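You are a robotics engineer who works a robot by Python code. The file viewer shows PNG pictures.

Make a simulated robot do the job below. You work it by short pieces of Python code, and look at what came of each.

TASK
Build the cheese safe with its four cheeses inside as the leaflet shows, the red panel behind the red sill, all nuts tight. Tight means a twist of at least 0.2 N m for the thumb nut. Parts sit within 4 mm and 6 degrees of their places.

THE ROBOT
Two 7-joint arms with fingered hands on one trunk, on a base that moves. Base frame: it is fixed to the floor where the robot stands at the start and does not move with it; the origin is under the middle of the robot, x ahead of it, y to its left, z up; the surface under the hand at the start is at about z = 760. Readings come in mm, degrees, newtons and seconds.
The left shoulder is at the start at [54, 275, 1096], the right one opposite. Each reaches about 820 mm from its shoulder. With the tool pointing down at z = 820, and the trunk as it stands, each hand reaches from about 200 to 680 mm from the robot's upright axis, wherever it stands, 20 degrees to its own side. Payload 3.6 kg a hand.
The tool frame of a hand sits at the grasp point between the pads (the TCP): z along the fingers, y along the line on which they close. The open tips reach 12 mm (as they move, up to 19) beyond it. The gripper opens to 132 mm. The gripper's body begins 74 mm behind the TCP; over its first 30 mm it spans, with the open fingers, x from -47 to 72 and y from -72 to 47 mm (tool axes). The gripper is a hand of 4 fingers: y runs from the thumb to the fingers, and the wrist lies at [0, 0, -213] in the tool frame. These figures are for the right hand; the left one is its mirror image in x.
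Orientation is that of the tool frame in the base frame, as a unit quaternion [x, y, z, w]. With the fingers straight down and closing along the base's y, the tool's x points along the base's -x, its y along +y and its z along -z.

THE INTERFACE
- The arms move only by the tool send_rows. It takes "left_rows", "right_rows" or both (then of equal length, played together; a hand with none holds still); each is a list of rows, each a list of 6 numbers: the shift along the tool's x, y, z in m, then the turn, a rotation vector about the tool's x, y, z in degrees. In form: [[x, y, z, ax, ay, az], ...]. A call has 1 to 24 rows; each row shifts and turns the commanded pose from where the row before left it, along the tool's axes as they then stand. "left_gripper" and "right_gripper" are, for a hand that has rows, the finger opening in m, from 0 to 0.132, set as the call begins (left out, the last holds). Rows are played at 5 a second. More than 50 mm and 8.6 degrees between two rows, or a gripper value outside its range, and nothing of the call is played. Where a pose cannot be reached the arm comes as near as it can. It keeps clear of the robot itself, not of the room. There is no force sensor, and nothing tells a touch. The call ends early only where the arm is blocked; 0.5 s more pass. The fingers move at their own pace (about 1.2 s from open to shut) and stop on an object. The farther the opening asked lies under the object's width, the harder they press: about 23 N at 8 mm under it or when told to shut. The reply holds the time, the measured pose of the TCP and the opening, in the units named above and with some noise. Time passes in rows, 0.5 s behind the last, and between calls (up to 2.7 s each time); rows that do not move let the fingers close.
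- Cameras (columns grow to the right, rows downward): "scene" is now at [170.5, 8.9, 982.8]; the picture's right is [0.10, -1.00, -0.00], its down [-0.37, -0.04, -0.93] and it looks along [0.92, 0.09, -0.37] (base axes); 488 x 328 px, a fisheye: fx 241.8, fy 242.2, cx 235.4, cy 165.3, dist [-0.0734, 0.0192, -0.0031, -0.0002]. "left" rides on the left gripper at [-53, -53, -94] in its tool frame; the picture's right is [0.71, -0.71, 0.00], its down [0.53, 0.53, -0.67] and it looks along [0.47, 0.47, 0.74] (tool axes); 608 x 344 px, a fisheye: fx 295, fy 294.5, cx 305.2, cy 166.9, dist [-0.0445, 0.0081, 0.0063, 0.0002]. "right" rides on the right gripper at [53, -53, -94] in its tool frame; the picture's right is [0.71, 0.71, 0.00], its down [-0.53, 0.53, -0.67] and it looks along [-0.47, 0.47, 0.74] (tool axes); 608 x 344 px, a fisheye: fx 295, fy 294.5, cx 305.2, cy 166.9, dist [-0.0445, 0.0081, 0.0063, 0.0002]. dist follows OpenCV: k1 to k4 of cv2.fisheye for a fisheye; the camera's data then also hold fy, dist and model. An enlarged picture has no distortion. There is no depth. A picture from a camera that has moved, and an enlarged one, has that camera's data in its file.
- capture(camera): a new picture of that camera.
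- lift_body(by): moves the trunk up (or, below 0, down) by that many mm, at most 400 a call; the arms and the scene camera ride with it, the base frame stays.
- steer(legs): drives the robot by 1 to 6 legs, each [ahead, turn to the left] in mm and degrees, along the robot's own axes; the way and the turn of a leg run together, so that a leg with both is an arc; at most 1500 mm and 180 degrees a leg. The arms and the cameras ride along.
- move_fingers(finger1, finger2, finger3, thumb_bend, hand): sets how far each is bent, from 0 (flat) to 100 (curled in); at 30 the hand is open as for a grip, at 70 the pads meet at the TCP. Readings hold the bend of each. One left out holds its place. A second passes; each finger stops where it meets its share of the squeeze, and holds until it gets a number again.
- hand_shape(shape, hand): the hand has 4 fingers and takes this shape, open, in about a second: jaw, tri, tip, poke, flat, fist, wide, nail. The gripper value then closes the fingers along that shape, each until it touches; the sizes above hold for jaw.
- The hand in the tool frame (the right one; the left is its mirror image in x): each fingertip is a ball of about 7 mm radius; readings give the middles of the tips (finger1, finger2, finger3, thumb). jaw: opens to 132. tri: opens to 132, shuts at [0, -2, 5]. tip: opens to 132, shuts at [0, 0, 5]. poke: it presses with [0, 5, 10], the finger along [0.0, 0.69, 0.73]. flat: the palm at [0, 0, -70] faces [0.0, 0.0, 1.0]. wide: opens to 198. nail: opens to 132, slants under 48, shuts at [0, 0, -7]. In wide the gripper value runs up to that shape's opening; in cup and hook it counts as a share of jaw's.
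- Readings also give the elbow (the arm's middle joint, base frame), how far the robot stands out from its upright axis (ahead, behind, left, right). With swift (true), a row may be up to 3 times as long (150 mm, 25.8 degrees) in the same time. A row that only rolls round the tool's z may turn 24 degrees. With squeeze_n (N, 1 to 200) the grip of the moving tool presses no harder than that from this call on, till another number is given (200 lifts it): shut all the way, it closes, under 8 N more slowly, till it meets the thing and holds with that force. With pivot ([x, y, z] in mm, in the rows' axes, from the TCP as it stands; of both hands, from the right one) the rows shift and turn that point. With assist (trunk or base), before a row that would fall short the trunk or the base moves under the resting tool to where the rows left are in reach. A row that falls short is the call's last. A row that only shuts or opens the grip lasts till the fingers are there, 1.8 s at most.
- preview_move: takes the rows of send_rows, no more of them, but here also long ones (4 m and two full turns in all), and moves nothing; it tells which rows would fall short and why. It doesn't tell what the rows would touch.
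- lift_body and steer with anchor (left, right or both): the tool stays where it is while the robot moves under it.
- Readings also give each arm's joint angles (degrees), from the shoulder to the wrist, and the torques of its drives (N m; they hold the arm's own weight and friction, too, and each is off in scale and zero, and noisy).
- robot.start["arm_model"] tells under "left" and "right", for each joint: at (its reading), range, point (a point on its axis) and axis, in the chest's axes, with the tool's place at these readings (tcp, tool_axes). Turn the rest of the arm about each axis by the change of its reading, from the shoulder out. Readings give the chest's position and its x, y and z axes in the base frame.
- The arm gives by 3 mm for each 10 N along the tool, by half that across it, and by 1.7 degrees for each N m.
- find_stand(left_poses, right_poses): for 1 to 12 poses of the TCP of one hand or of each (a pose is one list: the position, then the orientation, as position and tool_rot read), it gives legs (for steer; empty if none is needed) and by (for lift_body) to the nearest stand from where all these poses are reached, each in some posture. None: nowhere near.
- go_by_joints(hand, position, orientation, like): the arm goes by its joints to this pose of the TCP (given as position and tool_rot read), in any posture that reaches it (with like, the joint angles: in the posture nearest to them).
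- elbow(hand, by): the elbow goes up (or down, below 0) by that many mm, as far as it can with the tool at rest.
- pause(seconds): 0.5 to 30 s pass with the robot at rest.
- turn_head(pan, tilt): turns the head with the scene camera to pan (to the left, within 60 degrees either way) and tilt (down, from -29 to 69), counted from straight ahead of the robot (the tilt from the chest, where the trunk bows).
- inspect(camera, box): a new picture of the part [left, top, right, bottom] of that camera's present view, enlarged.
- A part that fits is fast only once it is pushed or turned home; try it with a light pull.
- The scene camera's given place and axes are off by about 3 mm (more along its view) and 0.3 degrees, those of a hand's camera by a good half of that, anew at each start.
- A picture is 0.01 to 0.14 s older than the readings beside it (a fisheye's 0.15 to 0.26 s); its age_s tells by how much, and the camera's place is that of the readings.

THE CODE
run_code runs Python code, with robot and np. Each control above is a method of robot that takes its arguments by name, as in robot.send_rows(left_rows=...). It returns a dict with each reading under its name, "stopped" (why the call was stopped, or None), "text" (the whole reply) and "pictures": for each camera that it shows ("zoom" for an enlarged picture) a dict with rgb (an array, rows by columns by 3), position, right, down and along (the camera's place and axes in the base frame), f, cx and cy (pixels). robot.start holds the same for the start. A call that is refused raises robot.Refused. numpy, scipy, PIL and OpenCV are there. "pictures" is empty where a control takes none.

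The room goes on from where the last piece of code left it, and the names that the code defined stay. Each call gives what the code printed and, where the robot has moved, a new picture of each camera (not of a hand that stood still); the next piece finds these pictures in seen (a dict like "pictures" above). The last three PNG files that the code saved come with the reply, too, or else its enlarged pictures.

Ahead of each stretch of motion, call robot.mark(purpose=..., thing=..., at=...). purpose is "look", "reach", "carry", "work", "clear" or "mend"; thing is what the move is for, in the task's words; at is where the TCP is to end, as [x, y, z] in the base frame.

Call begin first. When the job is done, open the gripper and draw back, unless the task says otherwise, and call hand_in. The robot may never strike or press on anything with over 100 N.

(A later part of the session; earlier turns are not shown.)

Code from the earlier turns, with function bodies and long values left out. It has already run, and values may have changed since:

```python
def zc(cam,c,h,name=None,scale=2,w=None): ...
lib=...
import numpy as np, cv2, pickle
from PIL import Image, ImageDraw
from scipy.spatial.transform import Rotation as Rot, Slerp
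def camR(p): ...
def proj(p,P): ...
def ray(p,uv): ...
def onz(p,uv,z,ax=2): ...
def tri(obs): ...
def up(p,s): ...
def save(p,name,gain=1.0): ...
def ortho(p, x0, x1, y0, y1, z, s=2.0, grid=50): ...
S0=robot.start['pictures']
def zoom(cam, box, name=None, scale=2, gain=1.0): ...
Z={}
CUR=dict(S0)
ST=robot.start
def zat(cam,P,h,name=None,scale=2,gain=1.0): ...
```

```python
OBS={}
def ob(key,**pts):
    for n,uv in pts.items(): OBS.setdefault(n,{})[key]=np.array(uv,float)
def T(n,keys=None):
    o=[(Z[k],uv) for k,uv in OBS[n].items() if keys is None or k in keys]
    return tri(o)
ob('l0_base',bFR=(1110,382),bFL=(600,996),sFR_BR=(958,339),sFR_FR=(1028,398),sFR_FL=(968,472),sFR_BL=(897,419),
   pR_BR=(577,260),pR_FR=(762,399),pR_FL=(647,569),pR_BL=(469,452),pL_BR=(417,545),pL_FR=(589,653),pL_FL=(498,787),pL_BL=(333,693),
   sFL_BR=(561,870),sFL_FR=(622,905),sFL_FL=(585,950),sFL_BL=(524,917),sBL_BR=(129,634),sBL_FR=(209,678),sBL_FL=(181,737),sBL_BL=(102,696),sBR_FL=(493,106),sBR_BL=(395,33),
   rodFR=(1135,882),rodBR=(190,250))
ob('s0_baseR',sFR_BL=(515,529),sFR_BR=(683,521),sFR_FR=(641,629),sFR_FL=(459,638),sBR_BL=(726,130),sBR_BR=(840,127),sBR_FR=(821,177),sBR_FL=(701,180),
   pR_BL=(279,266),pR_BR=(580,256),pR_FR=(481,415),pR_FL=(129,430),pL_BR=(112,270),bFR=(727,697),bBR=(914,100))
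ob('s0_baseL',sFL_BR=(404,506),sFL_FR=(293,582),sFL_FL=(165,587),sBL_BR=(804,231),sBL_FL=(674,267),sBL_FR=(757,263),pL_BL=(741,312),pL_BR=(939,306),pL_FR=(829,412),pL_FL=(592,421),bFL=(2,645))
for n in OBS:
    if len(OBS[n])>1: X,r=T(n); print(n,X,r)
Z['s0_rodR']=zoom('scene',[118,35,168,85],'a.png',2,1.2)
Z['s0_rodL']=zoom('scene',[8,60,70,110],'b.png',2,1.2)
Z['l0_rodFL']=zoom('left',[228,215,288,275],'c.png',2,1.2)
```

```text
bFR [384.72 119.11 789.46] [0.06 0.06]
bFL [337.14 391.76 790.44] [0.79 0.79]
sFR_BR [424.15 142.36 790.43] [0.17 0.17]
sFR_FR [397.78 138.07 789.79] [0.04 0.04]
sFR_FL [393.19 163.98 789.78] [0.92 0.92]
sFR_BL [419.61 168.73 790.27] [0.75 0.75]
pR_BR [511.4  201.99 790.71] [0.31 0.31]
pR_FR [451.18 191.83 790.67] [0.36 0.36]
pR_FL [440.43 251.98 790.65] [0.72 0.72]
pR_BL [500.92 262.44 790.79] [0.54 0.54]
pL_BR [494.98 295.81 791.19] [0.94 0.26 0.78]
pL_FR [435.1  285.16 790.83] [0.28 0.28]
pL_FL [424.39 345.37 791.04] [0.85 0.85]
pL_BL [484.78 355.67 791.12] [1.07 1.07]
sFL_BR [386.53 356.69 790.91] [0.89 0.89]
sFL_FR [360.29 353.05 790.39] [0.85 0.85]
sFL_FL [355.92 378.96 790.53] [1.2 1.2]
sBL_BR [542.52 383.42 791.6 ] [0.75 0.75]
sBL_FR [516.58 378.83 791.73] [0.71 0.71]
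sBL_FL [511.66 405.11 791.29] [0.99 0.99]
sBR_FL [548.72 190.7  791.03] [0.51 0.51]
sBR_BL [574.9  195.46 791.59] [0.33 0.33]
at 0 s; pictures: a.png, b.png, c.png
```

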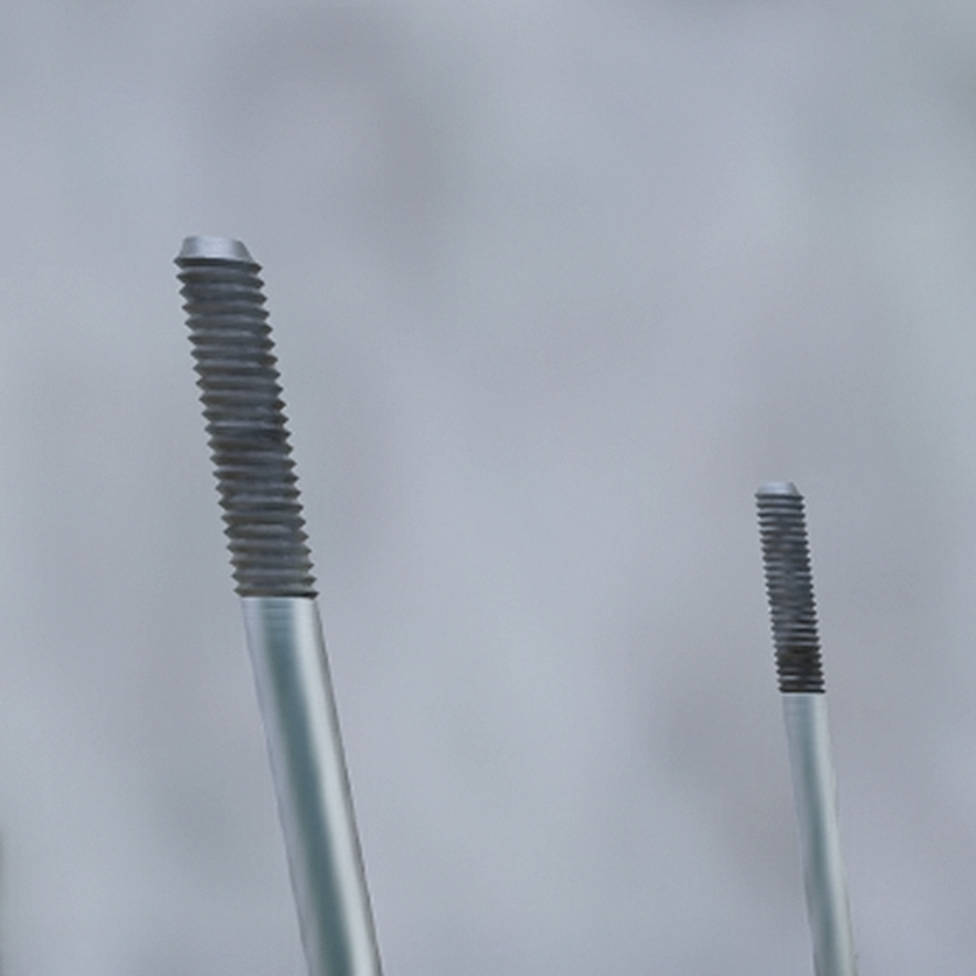

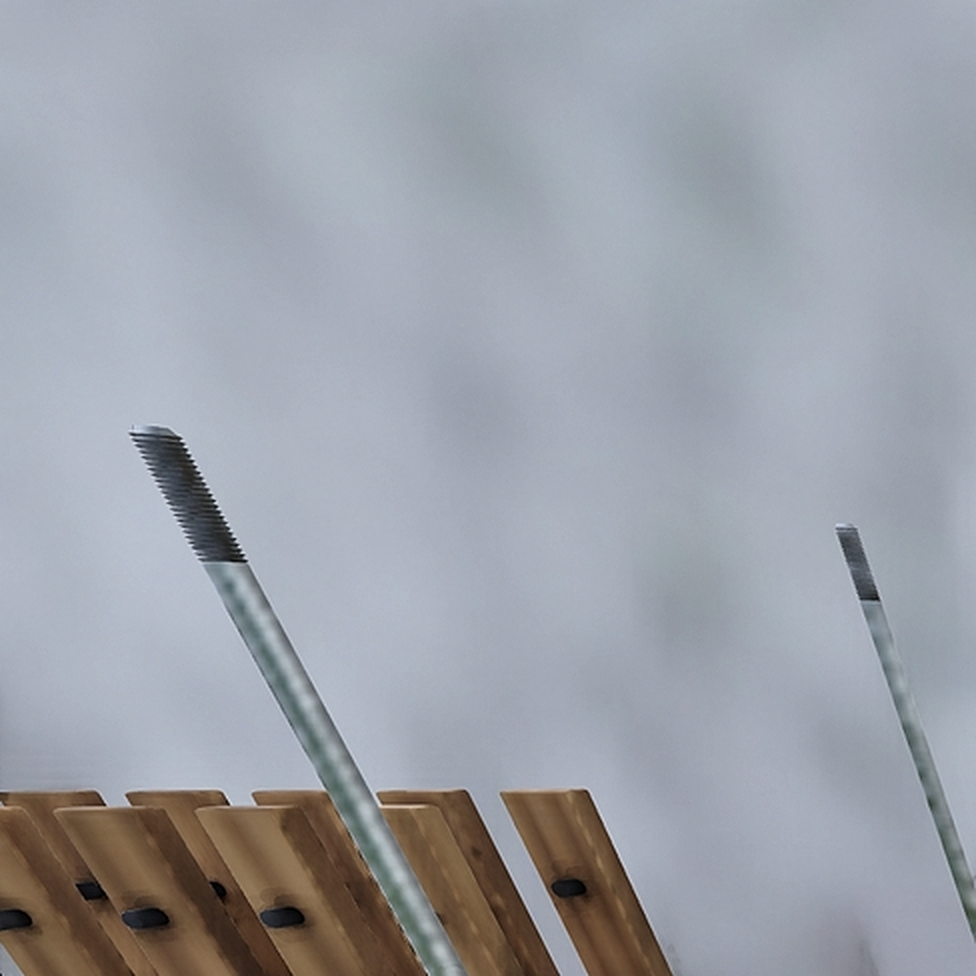

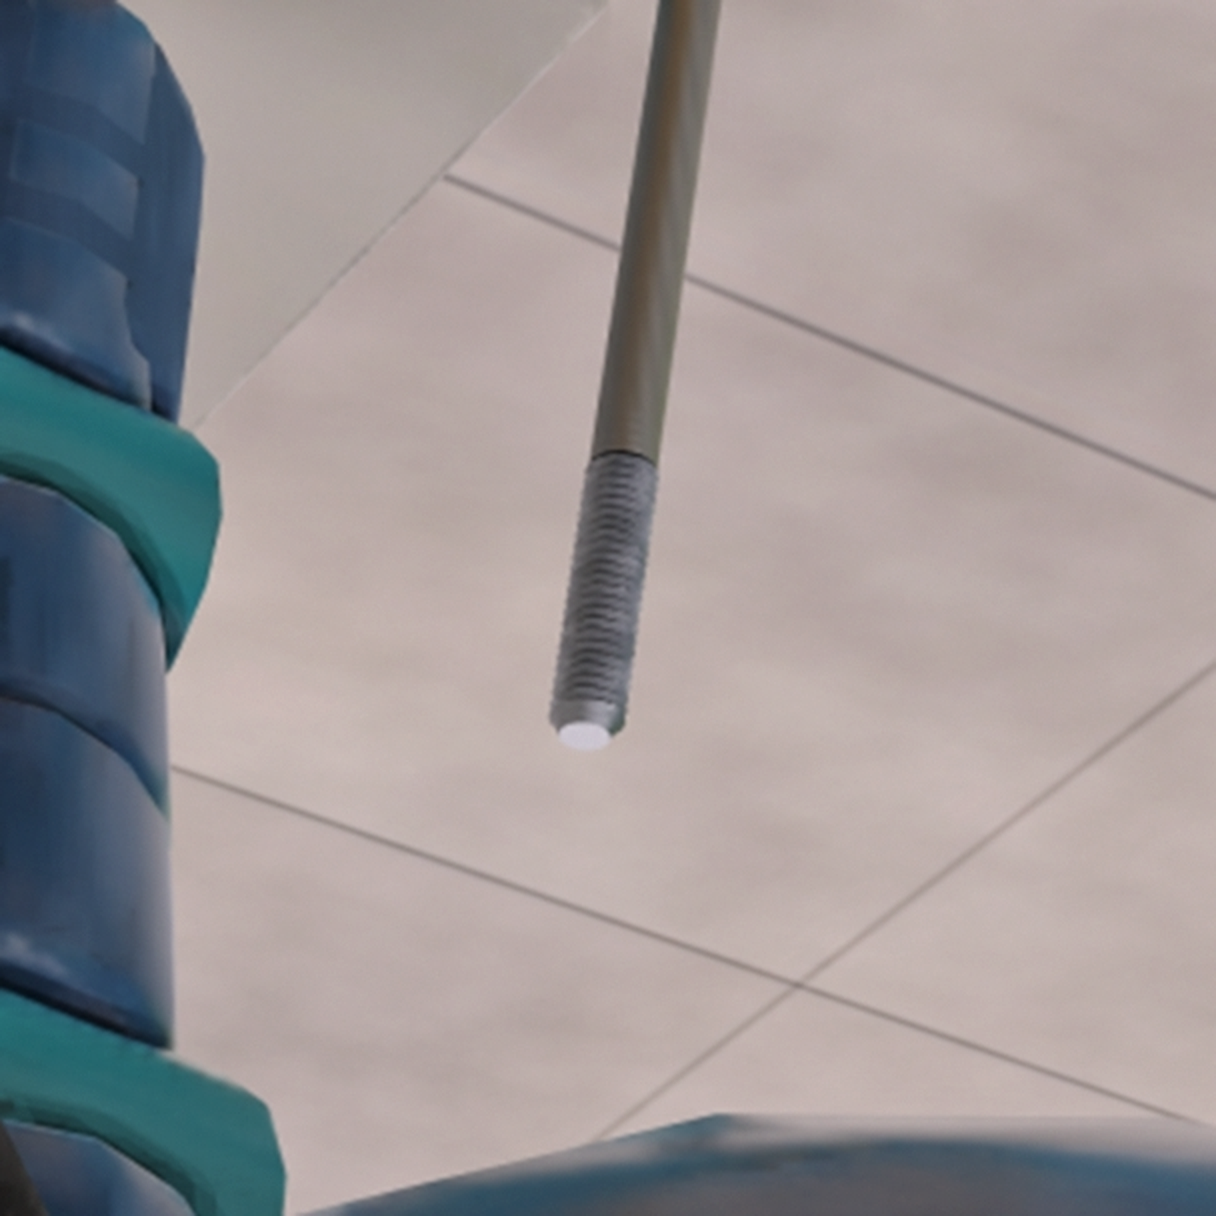

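```python
ob('s0_rodR',rodFR=(214,237),rodBR=(777,482))
ob('s0_rodL',rodFL=(150,426),rodBL=(845,524))
ob('l0_rodFL',rodFL=(584,736))
for n in ['rodFR','rodBR','rodFL']: print(n,*T(n))
Z['s0_posts']=zoom('scene',[225,70,315,205],'a.png',2,1.3)
Z['s0_shelf']=zoom('scene',[235,195,400,295],'b.png',2,1.2)
Z['l0_wide']=zoom('left',[380,0,608,344],None,2)
Z['r0_wide']=zoom('right',[0,0,608,344],'c.png',2)
Z['s0_cheese']=zoom('scene',[50,120,130,200],None,2)
Z['l0_cheese']=zoom('left',[60,10,160,120],None,2)
Z['s0_roof']=zoom('scene',[115,115,245,200],None,2)
Z['s0_wide']=Z['s_right']
Z['s0_panels']=zoom('scene',[265,70,335,165],None,2,1.3)
```

```text
rodFR [ 409.7   153.05 1024.38] [0.92 0.92]
rodBR [ 564.29  179.2  1024.6 ] [0.57 0.57]
rodFL [ 371.02  367.26 1023.97] [1.34 1.34]
at 0 s; pictures: a.png, b.png, c.png
```

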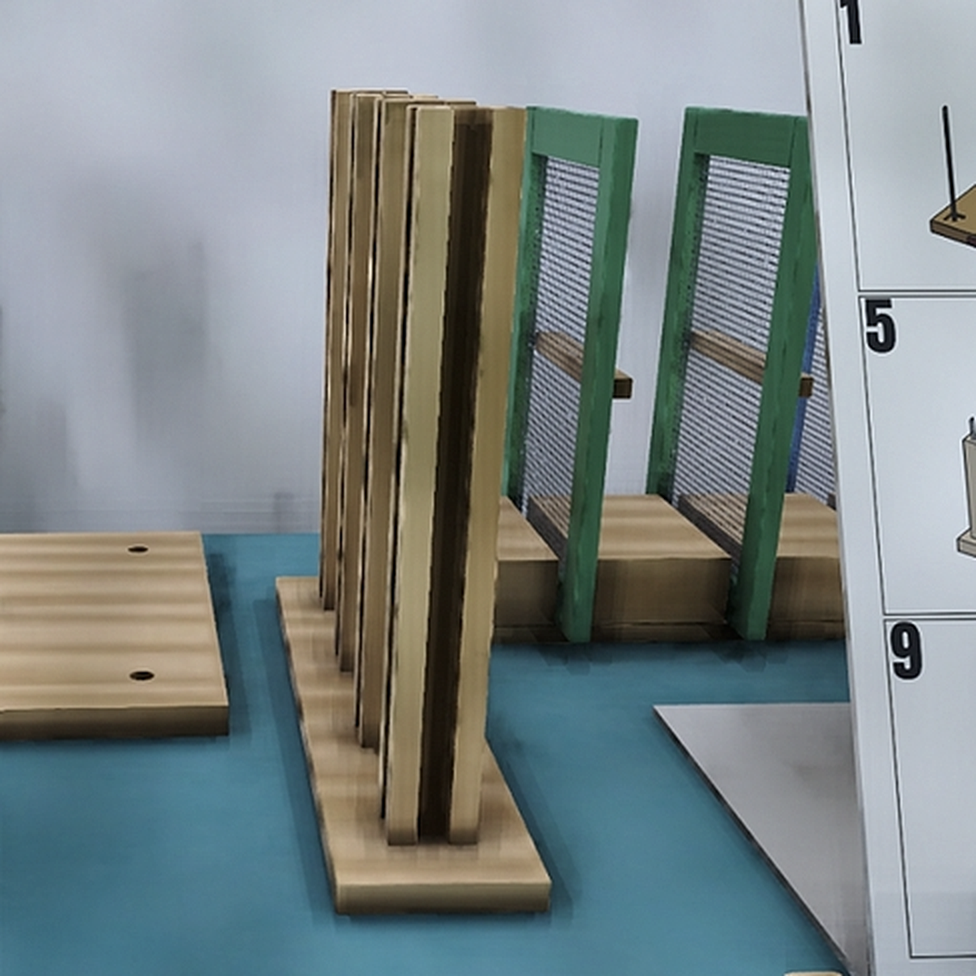

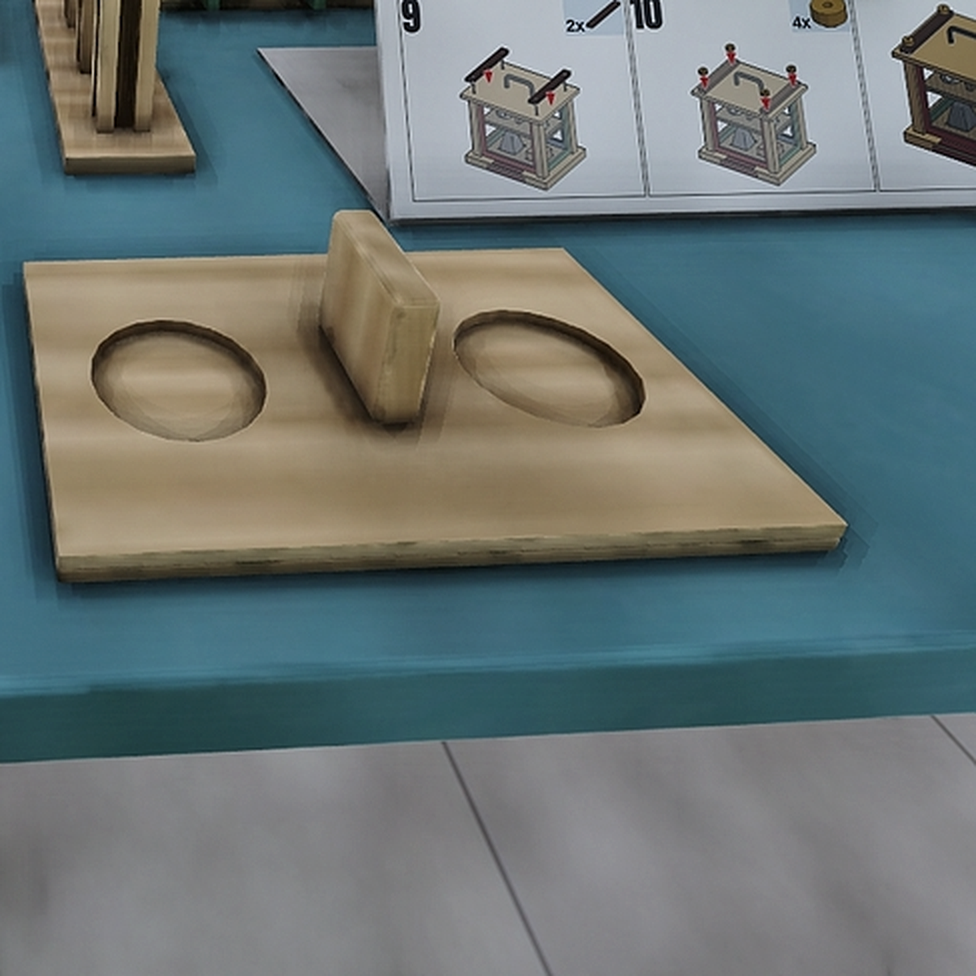

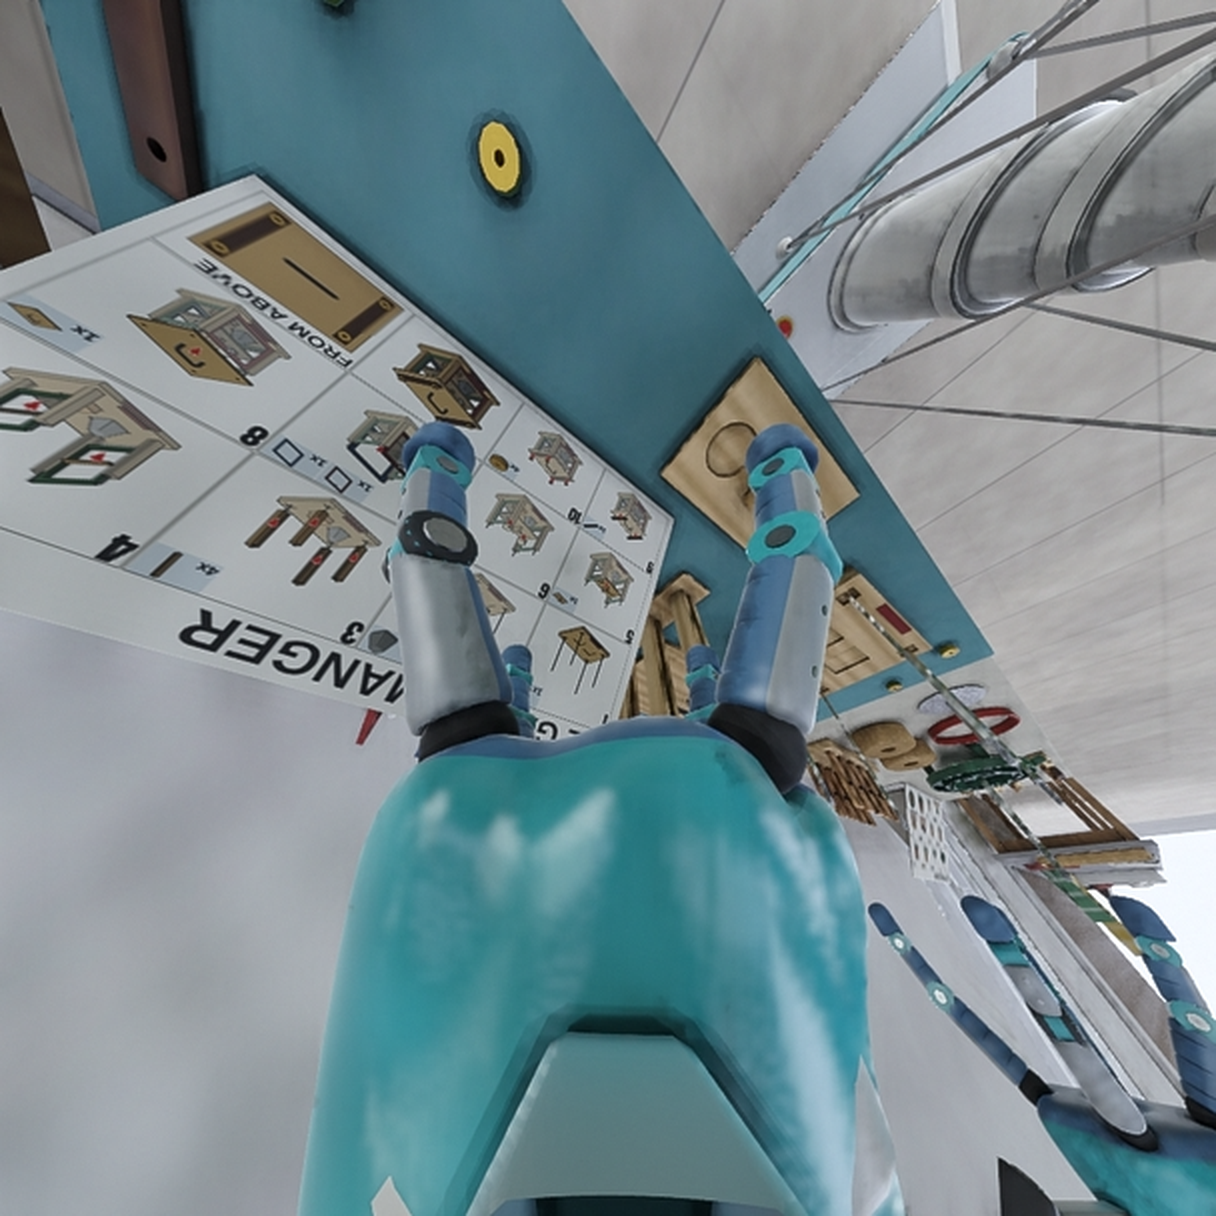

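```python
lib2 = r'''
def unit(v): v=np.array(v,float); return v/np.linalg.norm(v)
class Arm:
    def __init__(s,m):
        s.q0=np.array(m['at']); s.rng=np.array(m['range']); s.pt=np.array(m['point']); s.ax=np.array([unit(a) for a in m['axis']])
        s.tcp=np.array(m['tcp']); M=np.array(m['tool_axes']).T; U,S,Vt=np.linalg.svd(M); s.R0=U@Vt
    def fk(s,q,full=False):
        R=np.eye(3); t=np.zeros(3); pts=[]; axs=[]
        for i in range(7):
            pts.append(R@s.pt[i]+t); axs.append(R@s.ax[i])
            a=s.ax[i]; th=np.radians(q[i]-s.q0[i]); K=np.array([[0,-a[2],a[1]],[a[2],0,-a[0]],[-a[1],a[0],0]])
            Ri=np.eye(3)+np.sin(th)*K+(1-np.cos(th))*K@K
            t=t+R@(s.pt[i]-Ri@s.pt[i]); R=R@Ri
        p=R@s.tcp+t; Rt=R@s.R0
        return (p,Rt,np.array(pts),np.array(axs)) if full else (p,Rt)
    def ik(s,p,R,q,it=80,margin=2):
        q=np.array(q,float); lo=s.rng[:,0]+margin; hi=s.rng[:,1]-margin; q=np.clip(q,lo,hi)
        for k in range(it):
            pc,Rc,pts,axs=s.fk(q,True)
            e=np.r_[(p-pc),200*Rot.from_matrix(R@Rc.T).as_rotvec()]
            if np.linalg.norm(e)<0.05: break
            J=np.r_[np.cross(axs,pc-pts).T,200*axs.T]
            n=np.linalg.norm(e); e2=e*min(1,60/n); free=np.ones(7,bool)
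            for _ in range(3):
                Jf=J*free
                dq=np.degrees(Jf.T@np.linalg.solve(Jf@Jf.T+100*np.eye(6),e2))
                bad=((q+dq<lo)&(q<=lo+1e-6))|((q+dq>hi)&(q>=hi-1e-6))
                if not bad.any(): break
                free&=~bad
            q=np.clip(q+dq,lo,hi)
        return q,np.linalg.norm(e)
def chest(st): 
    M=np.array(st['chest axes']).T; U,S,Vt=np.linalg.svd(M); return np.array(st['chest position']),U@Vt
def Rz(a): return Rot.from_euler('z',a,degrees=True).as_matrix()
def Ry(a): return Rot.from_euler('y',a,degrees=True).as_matrix()
def Rx(a): return Rot.from_euler('x',a,degrees=True).as_matrix()
DOWN=np.diag([-1.,1,-1])
def quat(R): return Rot.from_matrix(R).as_quat().tolist()
def pose(st,h): return np.array(st[h+'_position'],float), Rot.from_quat(st[h+'_tool_rot']).as_matrix()
'''
open('lib2.py','w').write(lib2); exec(lib2)
ARM={h:Arm(robot.start['arm_model'][h]) for h in ['left','right']}
c,Rc=chest(ST)
for h in ARM:
    p,R,pts,axs=ARM[h].fk(ST[h+'_joint angles'],True); print(h,c+Rc@p,pose(ST,h)[0]); print(c+pts@Rc.T)
# legs etc
w=Z['s0_wide']
for uv in [(270,855),(298,822),(205,862),(735,812),(712,785),(790,808),(378,911),(624,958)]: print(uv,onz(w,uv,0),onz(w,uv,150))
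for uv in [(0,680),(488,655),(976,610)]: print('edge',onz(w,uv,760))
p=Z['s0_posts']
for uv in [(386,843),(477,843),(337,886),(550,880),(277,577),(362,748),(341,670),(324,610)]: print(uv,onz(p,uv,770))
for uv in [(337,913),(549,909),(570,642),(589,642),(746,639),(765,639),(654,707),(230,533)]: print(uv,onz(p,uv,760))
for pos in [[870,-90,950],[830,25,960],[730,450,790],[770,210,810]]:
  for h in ['left','right']:
    try:
        r=robot.find_stand(**{h+'_poses':[pos+quat(Rz(10)@DOWN)]}); print(pos,h,r['text'])
    except Exception as e: print(e)
```

```text
left [ 492.88  158.68 1117.67] [ 493.9  158.5 1113.5]
[[  34.05  215.2  1073.71]
 [  54.96  275.7  1096.82]
 [ 136.87  310.62 1125.76]
 [ 335.41  365.77 1203.57]
 [ 401.37  311.13 1248.47]
 [ 492.9   158.78 1330.6 ]
 [ 492.88  158.78 1275.59]]
right [ 526.94 -240.2  1023.88] [ 527.4 -240.  1020.3]
[[  34.05 -214.   1073.71]
 [  55.15 -276.49 1090.22]
 [ 134.66 -325.75 1093.92]
 [ 333.75 -417.92 1115.02]
 [ 410.63 -373.78 1153.4 ]
 [ 526.83 -240.01 1236.81]
 [ 526.84 -240.03 1181.8 ]]
(270, 855) [291.58 526.75   0.  ] [273.1  447.71 150.  ]
(298, 822) [338.24 500.42  -0.  ] [312.64 425.4  150.  ]
(205, 862) [269.72 665.64   0.  ] [254.58 565.4  150.  ]
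(735, 812) [ 457.91 -595.62    0.  ] [ 414.04 -503.36  150.  ]
(712, 785) [ 499.34 -572.57    0.  ] [ 449.15 -483.82  150.  ]
(790, 808) [ 478.02 -742.01    0.  ] [ 431.09 -627.4   150.  ]
(378, 911) [256.59 244.96   0.  ] [243.45 208.93 150.  ]
(624, 958) [ 260.54 -239.92    0.  ] [ 246.8  -201.94  150.  ]
edge [248.36 431.53 760.  ]
edge [307.69  22.15 760.  ]
edge [ 407.6  -518.91  760.  ]
(386, 843) [588.38   3.35 770.  ]
(477, 843) [590.92 -23.22 770.  ]
(337, 886) [560.86  16.78 770.  ]
(550, 880) [570.02 -42.48 770.  ]
(277, 577) [843.04  52.91 770.  ]
(362, 748) [657.19  11.69 770.  ]
(341, 670) [729.66  20.96 770.  ]
(324, 610) [799.38  30.24 770.  ]
(337, 913) [563.42  16.61 760.  ]
(549, 909) [571.41 -43.07 760.  ]
(570, 642) [797.43 -71.64 760.  ]
(589, 642) [798.18 -79.45 760.  ]
(746, 639) [ 808.09 -144.77  760.  ]
(765, 639) [ 808.84 -152.62  760.  ]
(654, 707) [728.37 -95.48 760.  ]
(230, 533) [946.29  83.86 760.  ]
[870, -90, 950] left legs: [[0.0, -45.0], [318.2, 0.0], [0.0, 15.0]]
by: 0.0
[870, -90, 950] right legs: [[225.0, 0.0], [0.0, 30.0]]
by: 0.0
[830, 25, 960] left legs: [[225.0, 0.0], [0.0, -30.0]]
by: 0.0
[830, 25, 960] right legs: [[0.0, 18.4], [237.2, 0.0], [0.0, 11.6]]
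by: 0.0
[730, 450, 790] left legs: [[0.0, 18.4], [237.2, 0.0], [0.0, -18.4]]
by: 0.0
[730, 450, 790] right legs: [[0.0, 56.3], [270.4, 0.0], [0.0, 3.7]]
by: 0.0
[770, 210, 810] left legs: [[150.0, 0.0], [0.0, -15.0]]
by: -100.0
[770, 210, 810] right legs: [[150.0, 0.0], [0.0, 60.0]]
by: 0.0
at 0 s; pictures: scene
```

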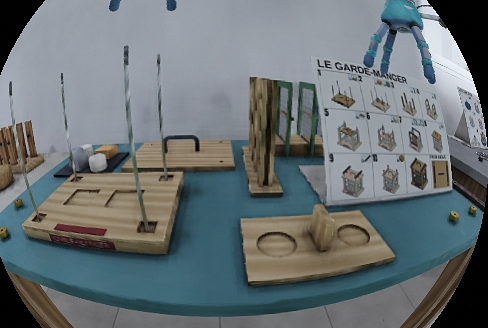

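```python
Z['l_body2']=zoom('left',[400,0,590,200],'a.png',2,1.3)
Z['r_body2']=zoom('right',[500,20,608,240],'b.png',2,1.1)
Z['l_body3']=zoom('left',[340,20,480,160],'c.png',2,1.3)
for k in ['l_body2','r_body2','l_body3']: p=Z[k]; print(k,p['f'],p['cx'],p['cy'],p['rgb'].shape,p['position'])
```

```text
l_body2 523.0 94.7 1121.5 (1216, 1216, 3) [ 547.8  105.  1208. ]
r_body2 468.8 211.1 1005.3 (1216, 1216, 3) [ 473.7 -295.2 1114.5]
l_body3 1848.4 -219.1 1234.1 (1216, 1216, 3) [ 547.8  105.  1208. ]
at 0 s; pictures: a.png, b.png, c.png
```

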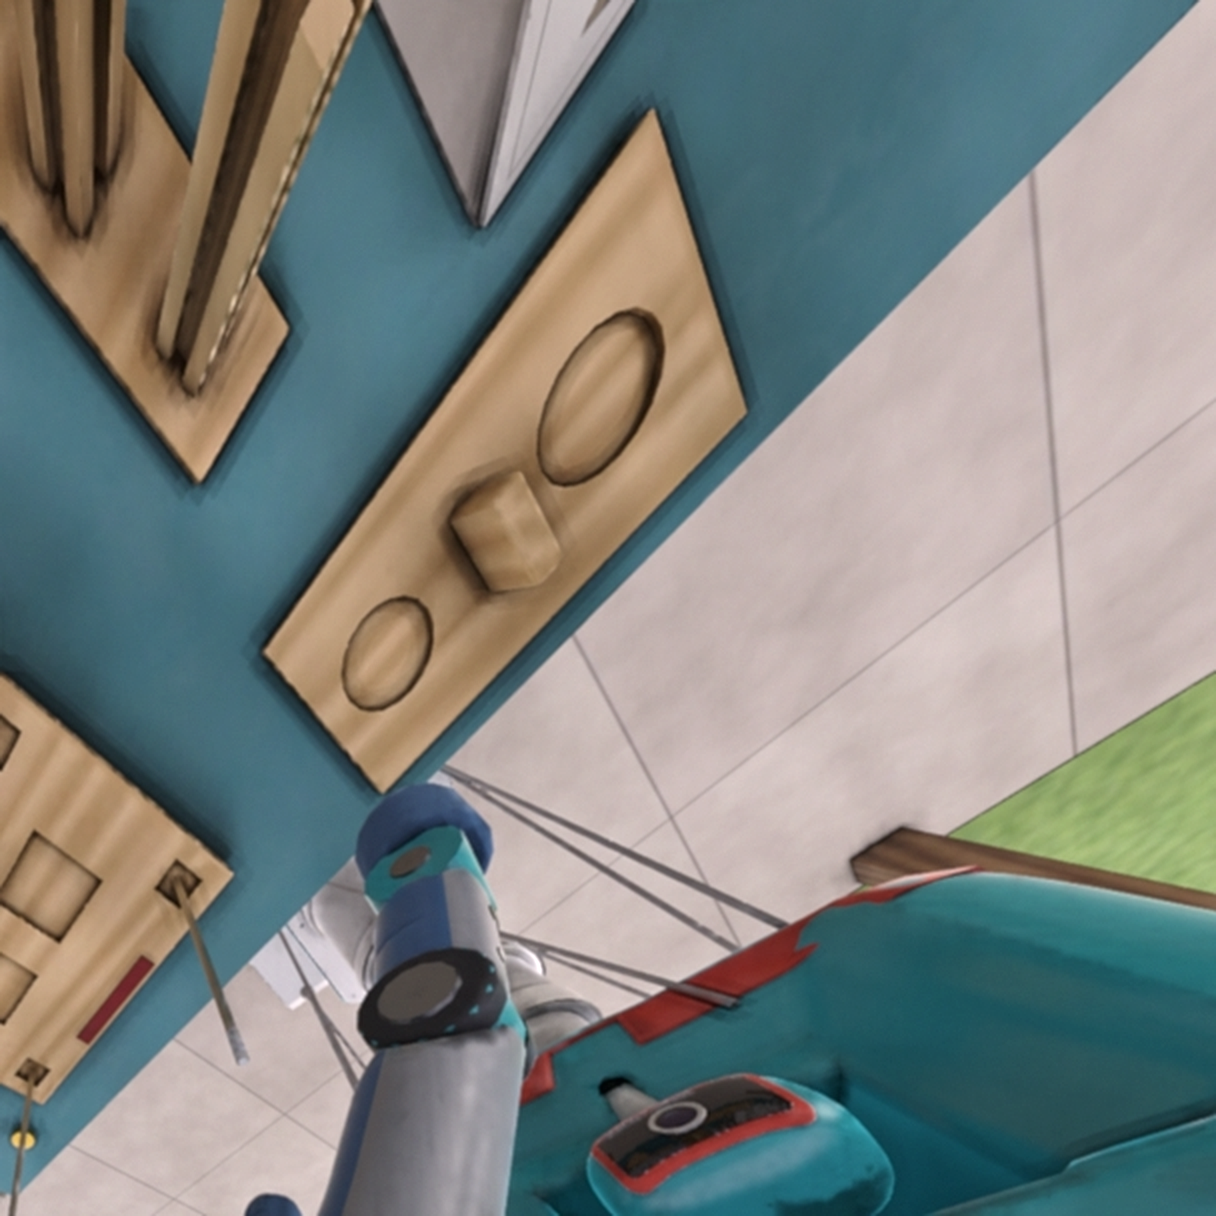

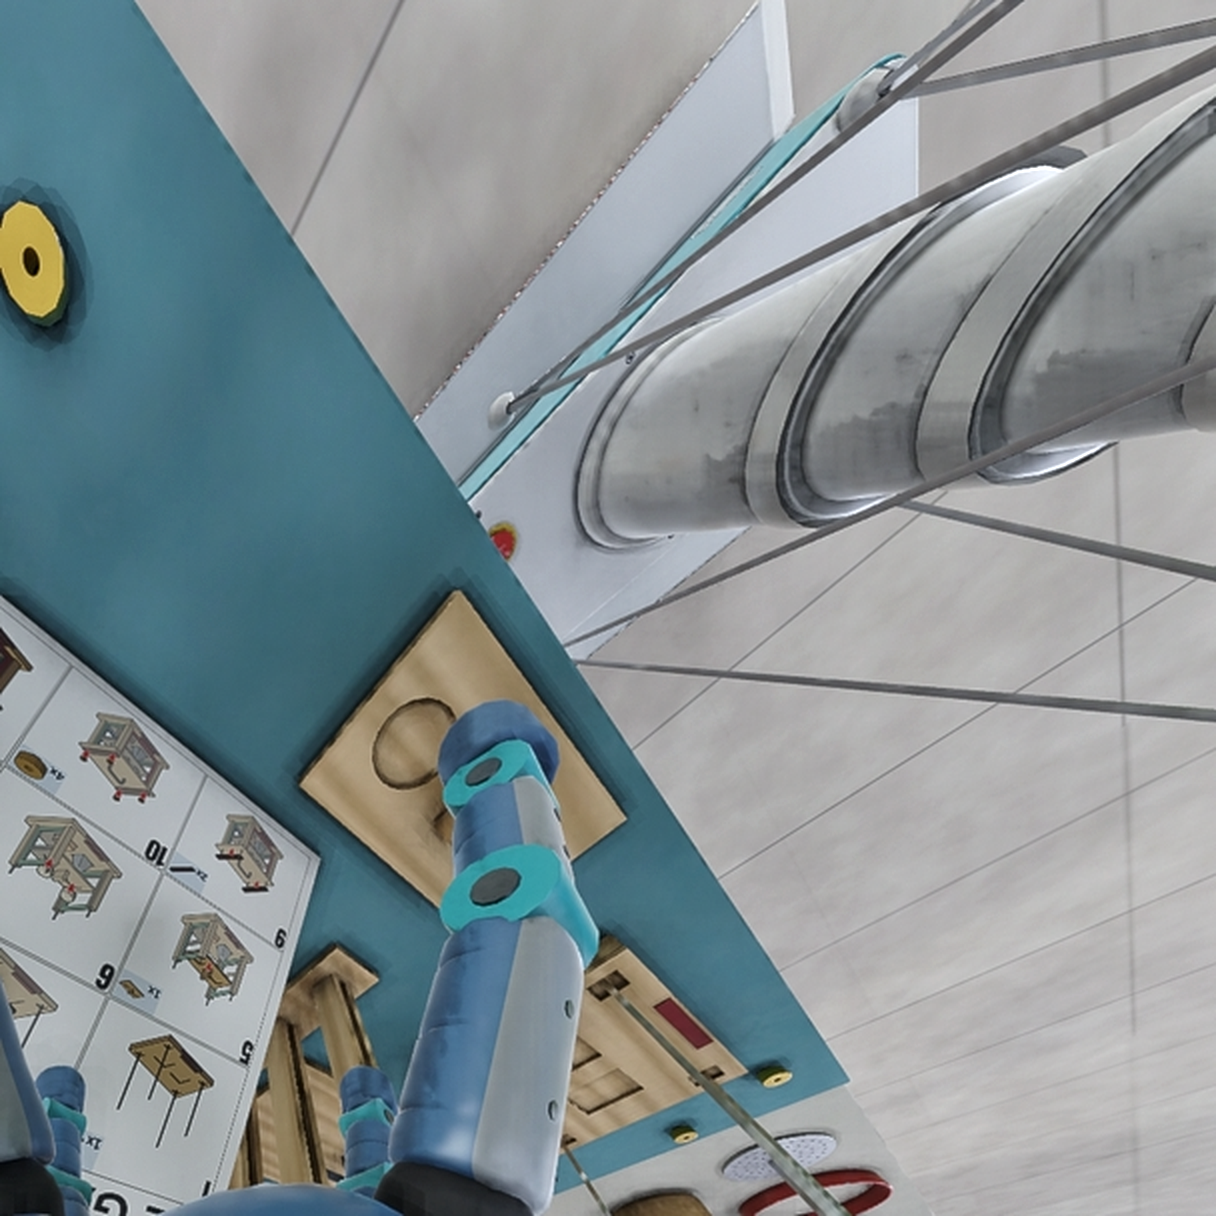

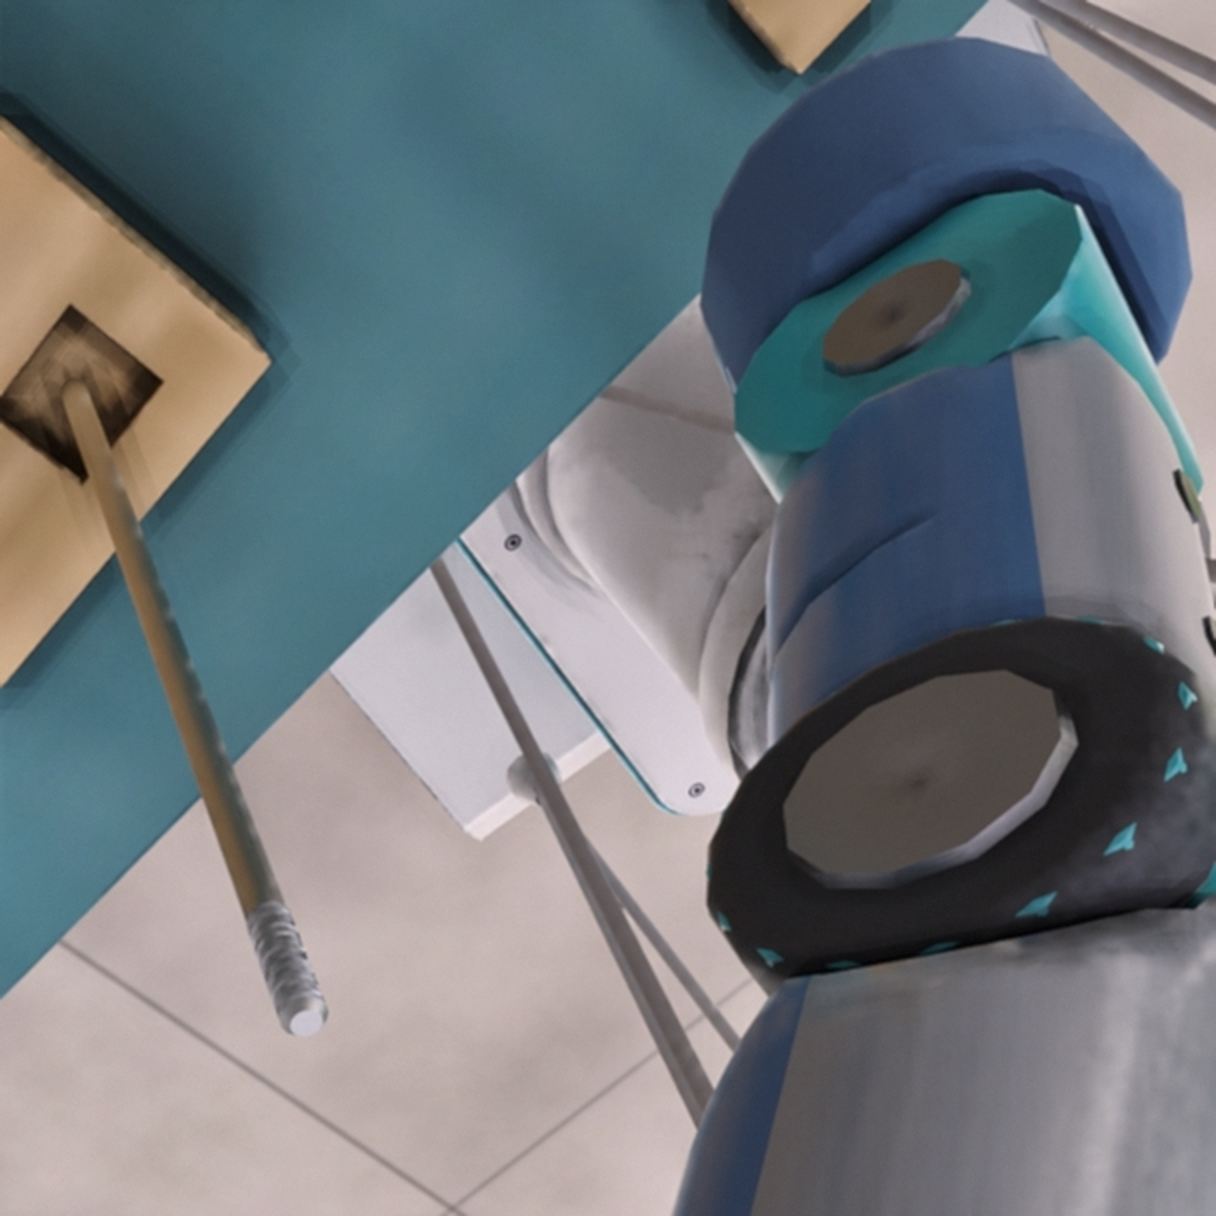

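```python
def plane(p,a,b):
    n=unit(np.cross(ray(p,a),ray(p,b))); return n,n@p['position']
def line_at(pl1,pl2,z):
    A=np.array([pl1[0],pl2[0],[0,0,1]]); return np.linalg.solve(A,[pl1[1],pl2[1],z])
L=Z['l_body2']; R_=Z['r_body2']
Ls={'a':((445,768),(785,925)),'b':((445,775),(740,947)),'c':((505,935),(738,1002)),'d':((545,953),(730,1003)),'e':((283,932),(355,1085))}
Rs={'1':((512,405),(1020,0)),'2':((512,407),(1216,52)),'3':((570,645),(1216,365)),'4':((580,663),(1216,714)),'5':((910,90),(1216,28)),'6':((890,88),(975,5))}
for a in Ls:
  for b in Rs:
    p1=plane(L,*Ls[a]); p2=plane(R_,*Rs[b])
    X=[line_at(p1,p2,z)[:2] for z in (150,760,950)]
    if np.abs(X).max()<330: print(a,b,*X)
for z in (100,150,200): print(z,onz(R_,(505,408),z),onz(R_,(865,95),z),onz(Z['l_body3'],(535,778),z),onz(Z['l_body3'],(480,835),z))
for x in (100,130,160): print(x,[onz(L,uv,x,0) for uv in [(738,1002),(635,1040),(620,1015),(800,925),(980,868),(678,1118),(612,1083)]])
```

```text
a 1 [ 135.22 -155.55] [  38.5  -174.07] [   8.38 -179.84]
a 2 [ 123.04 -161.69] [ 111.22 -137.4 ] [ 107.53 -129.83]
a 5 [ -49.25 -248.58] [ 108.18 -138.93] [ 157.22 -104.77]
a 6 [ 231.69 -106.9 ] [ -14.55 -200.82] [ -91.25 -230.08]
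b 1 [ 136.03 -155.73] [  -1.68 -165.04] [ -44.57 -167.94]
b 2 [ 122.55 -161.46] [  88.32 -126.74] [  77.66 -115.93]
b 5 [ -60.65 -239.43] [  91.38 -125.44] [138.74 -89.93]
b 6 [ 248.31 -107.94] [ -76.57 -196.91] [-177.76 -224.63]
c 1 [-185.13  -83.6 ] [ -60.33 -151.87] [ -21.45 -173.14]
c 2 [-123.48  -46.95] [ 28.66 -98.97] [  76.05 -115.18]
c 3 [190.3  139.58] [131.71 -37.72] [113.46 -92.94]
c 4 [176.09 131.13] [226.12  18.41] [241.71 -16.7 ]
c 5 [-225.13 -107.37] [ 45.76 -88.81] [130.13 -83.03]
c 6 [-180.61  -80.91] [-130.39 -193.52] [-114.75 -228.6 ]
d 1 [-206.3   -78.84] [ -64.1  -151.02] [ -19.81 -173.5 ]
d 2 [-140.74  -38.91] [ 24.53 -97.05] [  76.   -115.16]
d 3 [167.65 148.88] [125.88 -35.33] [112.88 -92.7 ]
d 4 [162.97 146.04] [221.93  23.17] [240.3 -15.1]
d 5 [-237.22  -97.67] [ 42.44 -86.14] [129.54 -82.55]
d 6 [-206.97  -79.25] [-133.56 -193.32] [-110.7  -228.85]
e 4 [210.72  91.82] [109.64 150.67] [ 78.16 169.  ]
100 [  65.4  -138.97  100.  ] [-290.11  -77.57  100.  ] [-223.19  170.24  100.  ] [-235.01  218.29  100.  ]
150 [  85.52 -146.67  150.  ] [-252.46  -88.3   150.  ] [-188.4  167.3  150. ] [-199.68  213.17  150.  ]
200 [ 105.64 -154.37  200.  ] [-214.82  -99.03  200.  ] [-153.61  164.35  200.  ] [-164.36  208.06  200.  ]
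100 [array([100.  , -84.67, 880.32]), array([100.  , -30.91, 870.06]), array([100.  , -38.69, 842.5 ]), array([ 100.  , -142.43,  846.29]), array([ 100.  , -205.01,  870.97]), array([100.  ,  -8.89, 942.21]), array([100.  ,  -0.08, 895.33])]
130 [array([130.  , -71.96, 902.27]), array([130.  , -21.81, 892.7 ]), array([130.  , -29.06, 866.99]), array([ 130.  , -125.86,  870.52]), array([ 130.  , -184.24,  893.55]), array([130.  ,  -1.26, 960.02]), array([130.  ,   6.96, 916.28])]
160 [array([160.  , -59.25, 924.23]), array([160.  , -12.7 , 915.34]), array([160.  , -19.43, 891.48]), array([ 160.  , -109.28,  894.75]), array([ 160.  , -163.47,  916.13]), array([160.  ,   6.37, 977.83]), array([160.  ,  14.  , 937.22])]
at 0 s; pictures: none, as the robot has not moved
```

```python
LOG=[]
def upd(r):
    global ST
    if 'left_position' in r or 'right_position' in r:
        ST={**ST,**{k:v for k,v in r.items() if k!='pictures'}}
    for k,p in r.get('pictures',{}).items():
        if k in ('scene','left','right'): CUR[k]=p
    LOG.append({k:v for k,v in r.items() if k!='pictures'})
    if r.get('stopped'): print('STOPPED:',r['stopped'])
    return r
robot.mark(purpose='look',thing='the parts of the cheese safe behind the leaflet',at=[494,158,1313])
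r=upd(robot.lift_body(by=200)); print(r['text'])
r=upd(robot.turn_head(pan=0,tilt=35)); print(r['text'])
```

```text
clock: 2.9
left_position: [494.3, 157.7, 1314.5]
left_tool_rot: [0.0, 1.0, -0.001, -0.002]
left_finger_gap: 132.1
left_shape: jaw
left_bend: [30.0, 30.0, 30.0, 30.0]
left_fingertips: [[-73.0, 0.0, 4.5], [0.0, 72.7, 4.8], [73.1, -0.5, 4.7], [-0.3, -73.2, 5.5]]
left_joint angles: [102.4, 42.3, -58.3, 71.6, -78.1, 114.6, -33.9]
left_joint torques: [17.15, 2.91, 5.19, -1.55, 0.28, 0.08, 0.16]
left_elbow: [324.7, 356.8, 1402.9]
right_position: [528.5, -239.9, 1220.0]
right_tool_rot: [-0.001, 1.0, 0.001, -0.001]
right_finger_gap: 131.7
right_shape: jaw
right_bend: [30.0, 30.0, 30.0, 30.0]
right_fingertips: [[72.1, 0.6, 4.8], [-0.3, 71.4, 4.7], [-72.5, -0.8, 4.9], [-0.3, -72.7, 5.6]]
right_joint angles: [82.6, 46.1, -45.7, 76.5, 85.6, -115.4, -43.8]
right_joint torques: [13.16, 3.32, 3.06, 1.44, -0.16, -0.22, 0.01]
right_elbow: [323.3, -411.9, 1311.9]
trunk travel left (down, up): [-550.0, 126.0]
robot x, y, heading: [3.3, 3.6, -0.0]
stands out: [608.0, 250.0, 431.0, 486.0]
chest position: [2.6, 0.2, 1273.4]
chest axes: [[1.0, 0.0, -0.0054], [0.0, 1.0, 0.0001], [0.0054, -0.0001, 1.0]]
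head pan, tilt: [5.5, 21.9]
clock: 4.0
left_position: [492.5, 157.1, 1315.6]
left_tool_rot: [0.0, 1.0, -0.001, -0.001]
left_finger_gap: 132.1
left_shape: jaw
left_bend: [30.0, 30.0, 30.0, 30.0]
left_fingertips: [[-73.0, 0.0, 4.5], [0.0, 72.7, 4.8], [73.1, -0.5, 4.7], [-0.3, -73.2, 5.5]]
left_joint angles: [102.5, 42.3, -58.3, 71.5, -78.1, 114.6, -34.0]
left_joint torques: [16.85, 3.31, 5.05, -1.28, 0.23, -0.02, 0.16]
left_elbow: [324.7, 356.8, 1402.9]
right_position: [527.4, -240.7, 1220.9]
right_tool_rot: [0.0, 1.0, 0.001, 0.0]
right_finger_gap: 131.7
right_shape: jaw
right_bend: [30.0, 30.0, 30.0, 30.0]
right_fingertips: [[72.1, 0.6, 4.8], [-0.3, 71.4, 4.7], [-72.5, -0.8, 4.9], [-0.3, -72.7, 5.6]]
right_joint angles: [82.7, 46.1, -45.7, 76.4, 85.6, -115.4, -43.8]
right_joint torques: [12.82, 2.89, 2.87, 1.76, -0.2, -0.09, 0.0]
right_elbow: [325.8, -409.9, 1315.8]
trunk travel left (down, up): [-550.0, 126.0]
robot x, y, heading: [3.3, 3.6, -0.0]
stands out: [608.0, 250.0, 431.0, 486.0]
chest position: [2.3, 0.3, 1273.5]
chest axes: [[1.0, 0.0, -0.0051], [0.0, 1.0, 0.0], [0.0051, 0.0, 1.0]]
head pan, tilt: [0.0, 35.0]
at 4 s; pictures: scene, right, left
```

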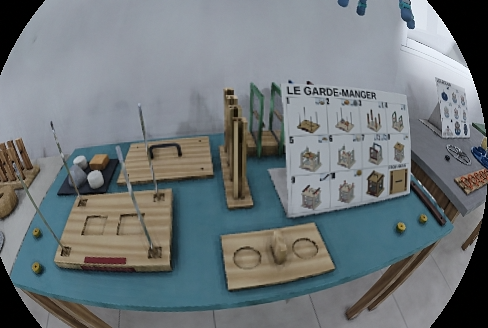

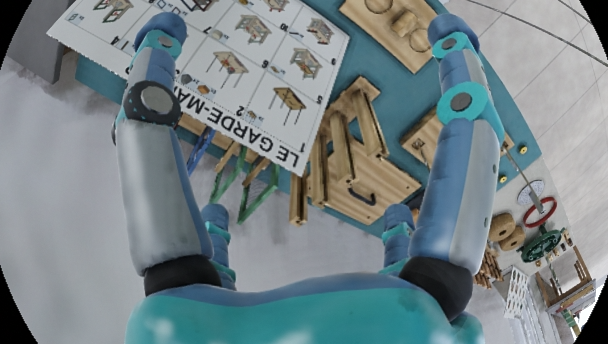

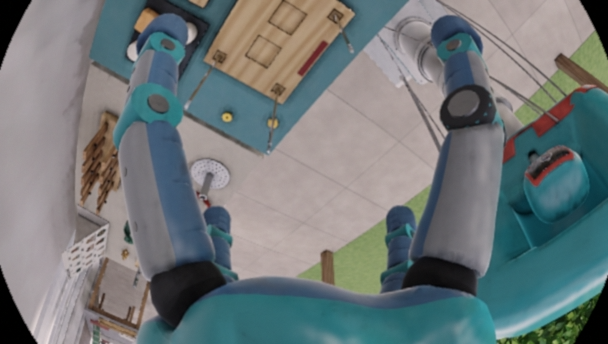

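```python
for k in seen: CUR[k]=seen[k]
Z['s1_posts']=zoom('scene',[215,80,285,135],'a.png',2,1.3)
Z['s1_cheese']=zoom('scene',[55,148,122,202],'b.png',2,1.3)
Z['r1_posts']=zoom('right',[280,75,400,230],'c.png',2,1.2)
```

```text
at 4 s; pictures: a.png, b.png, c.png
```

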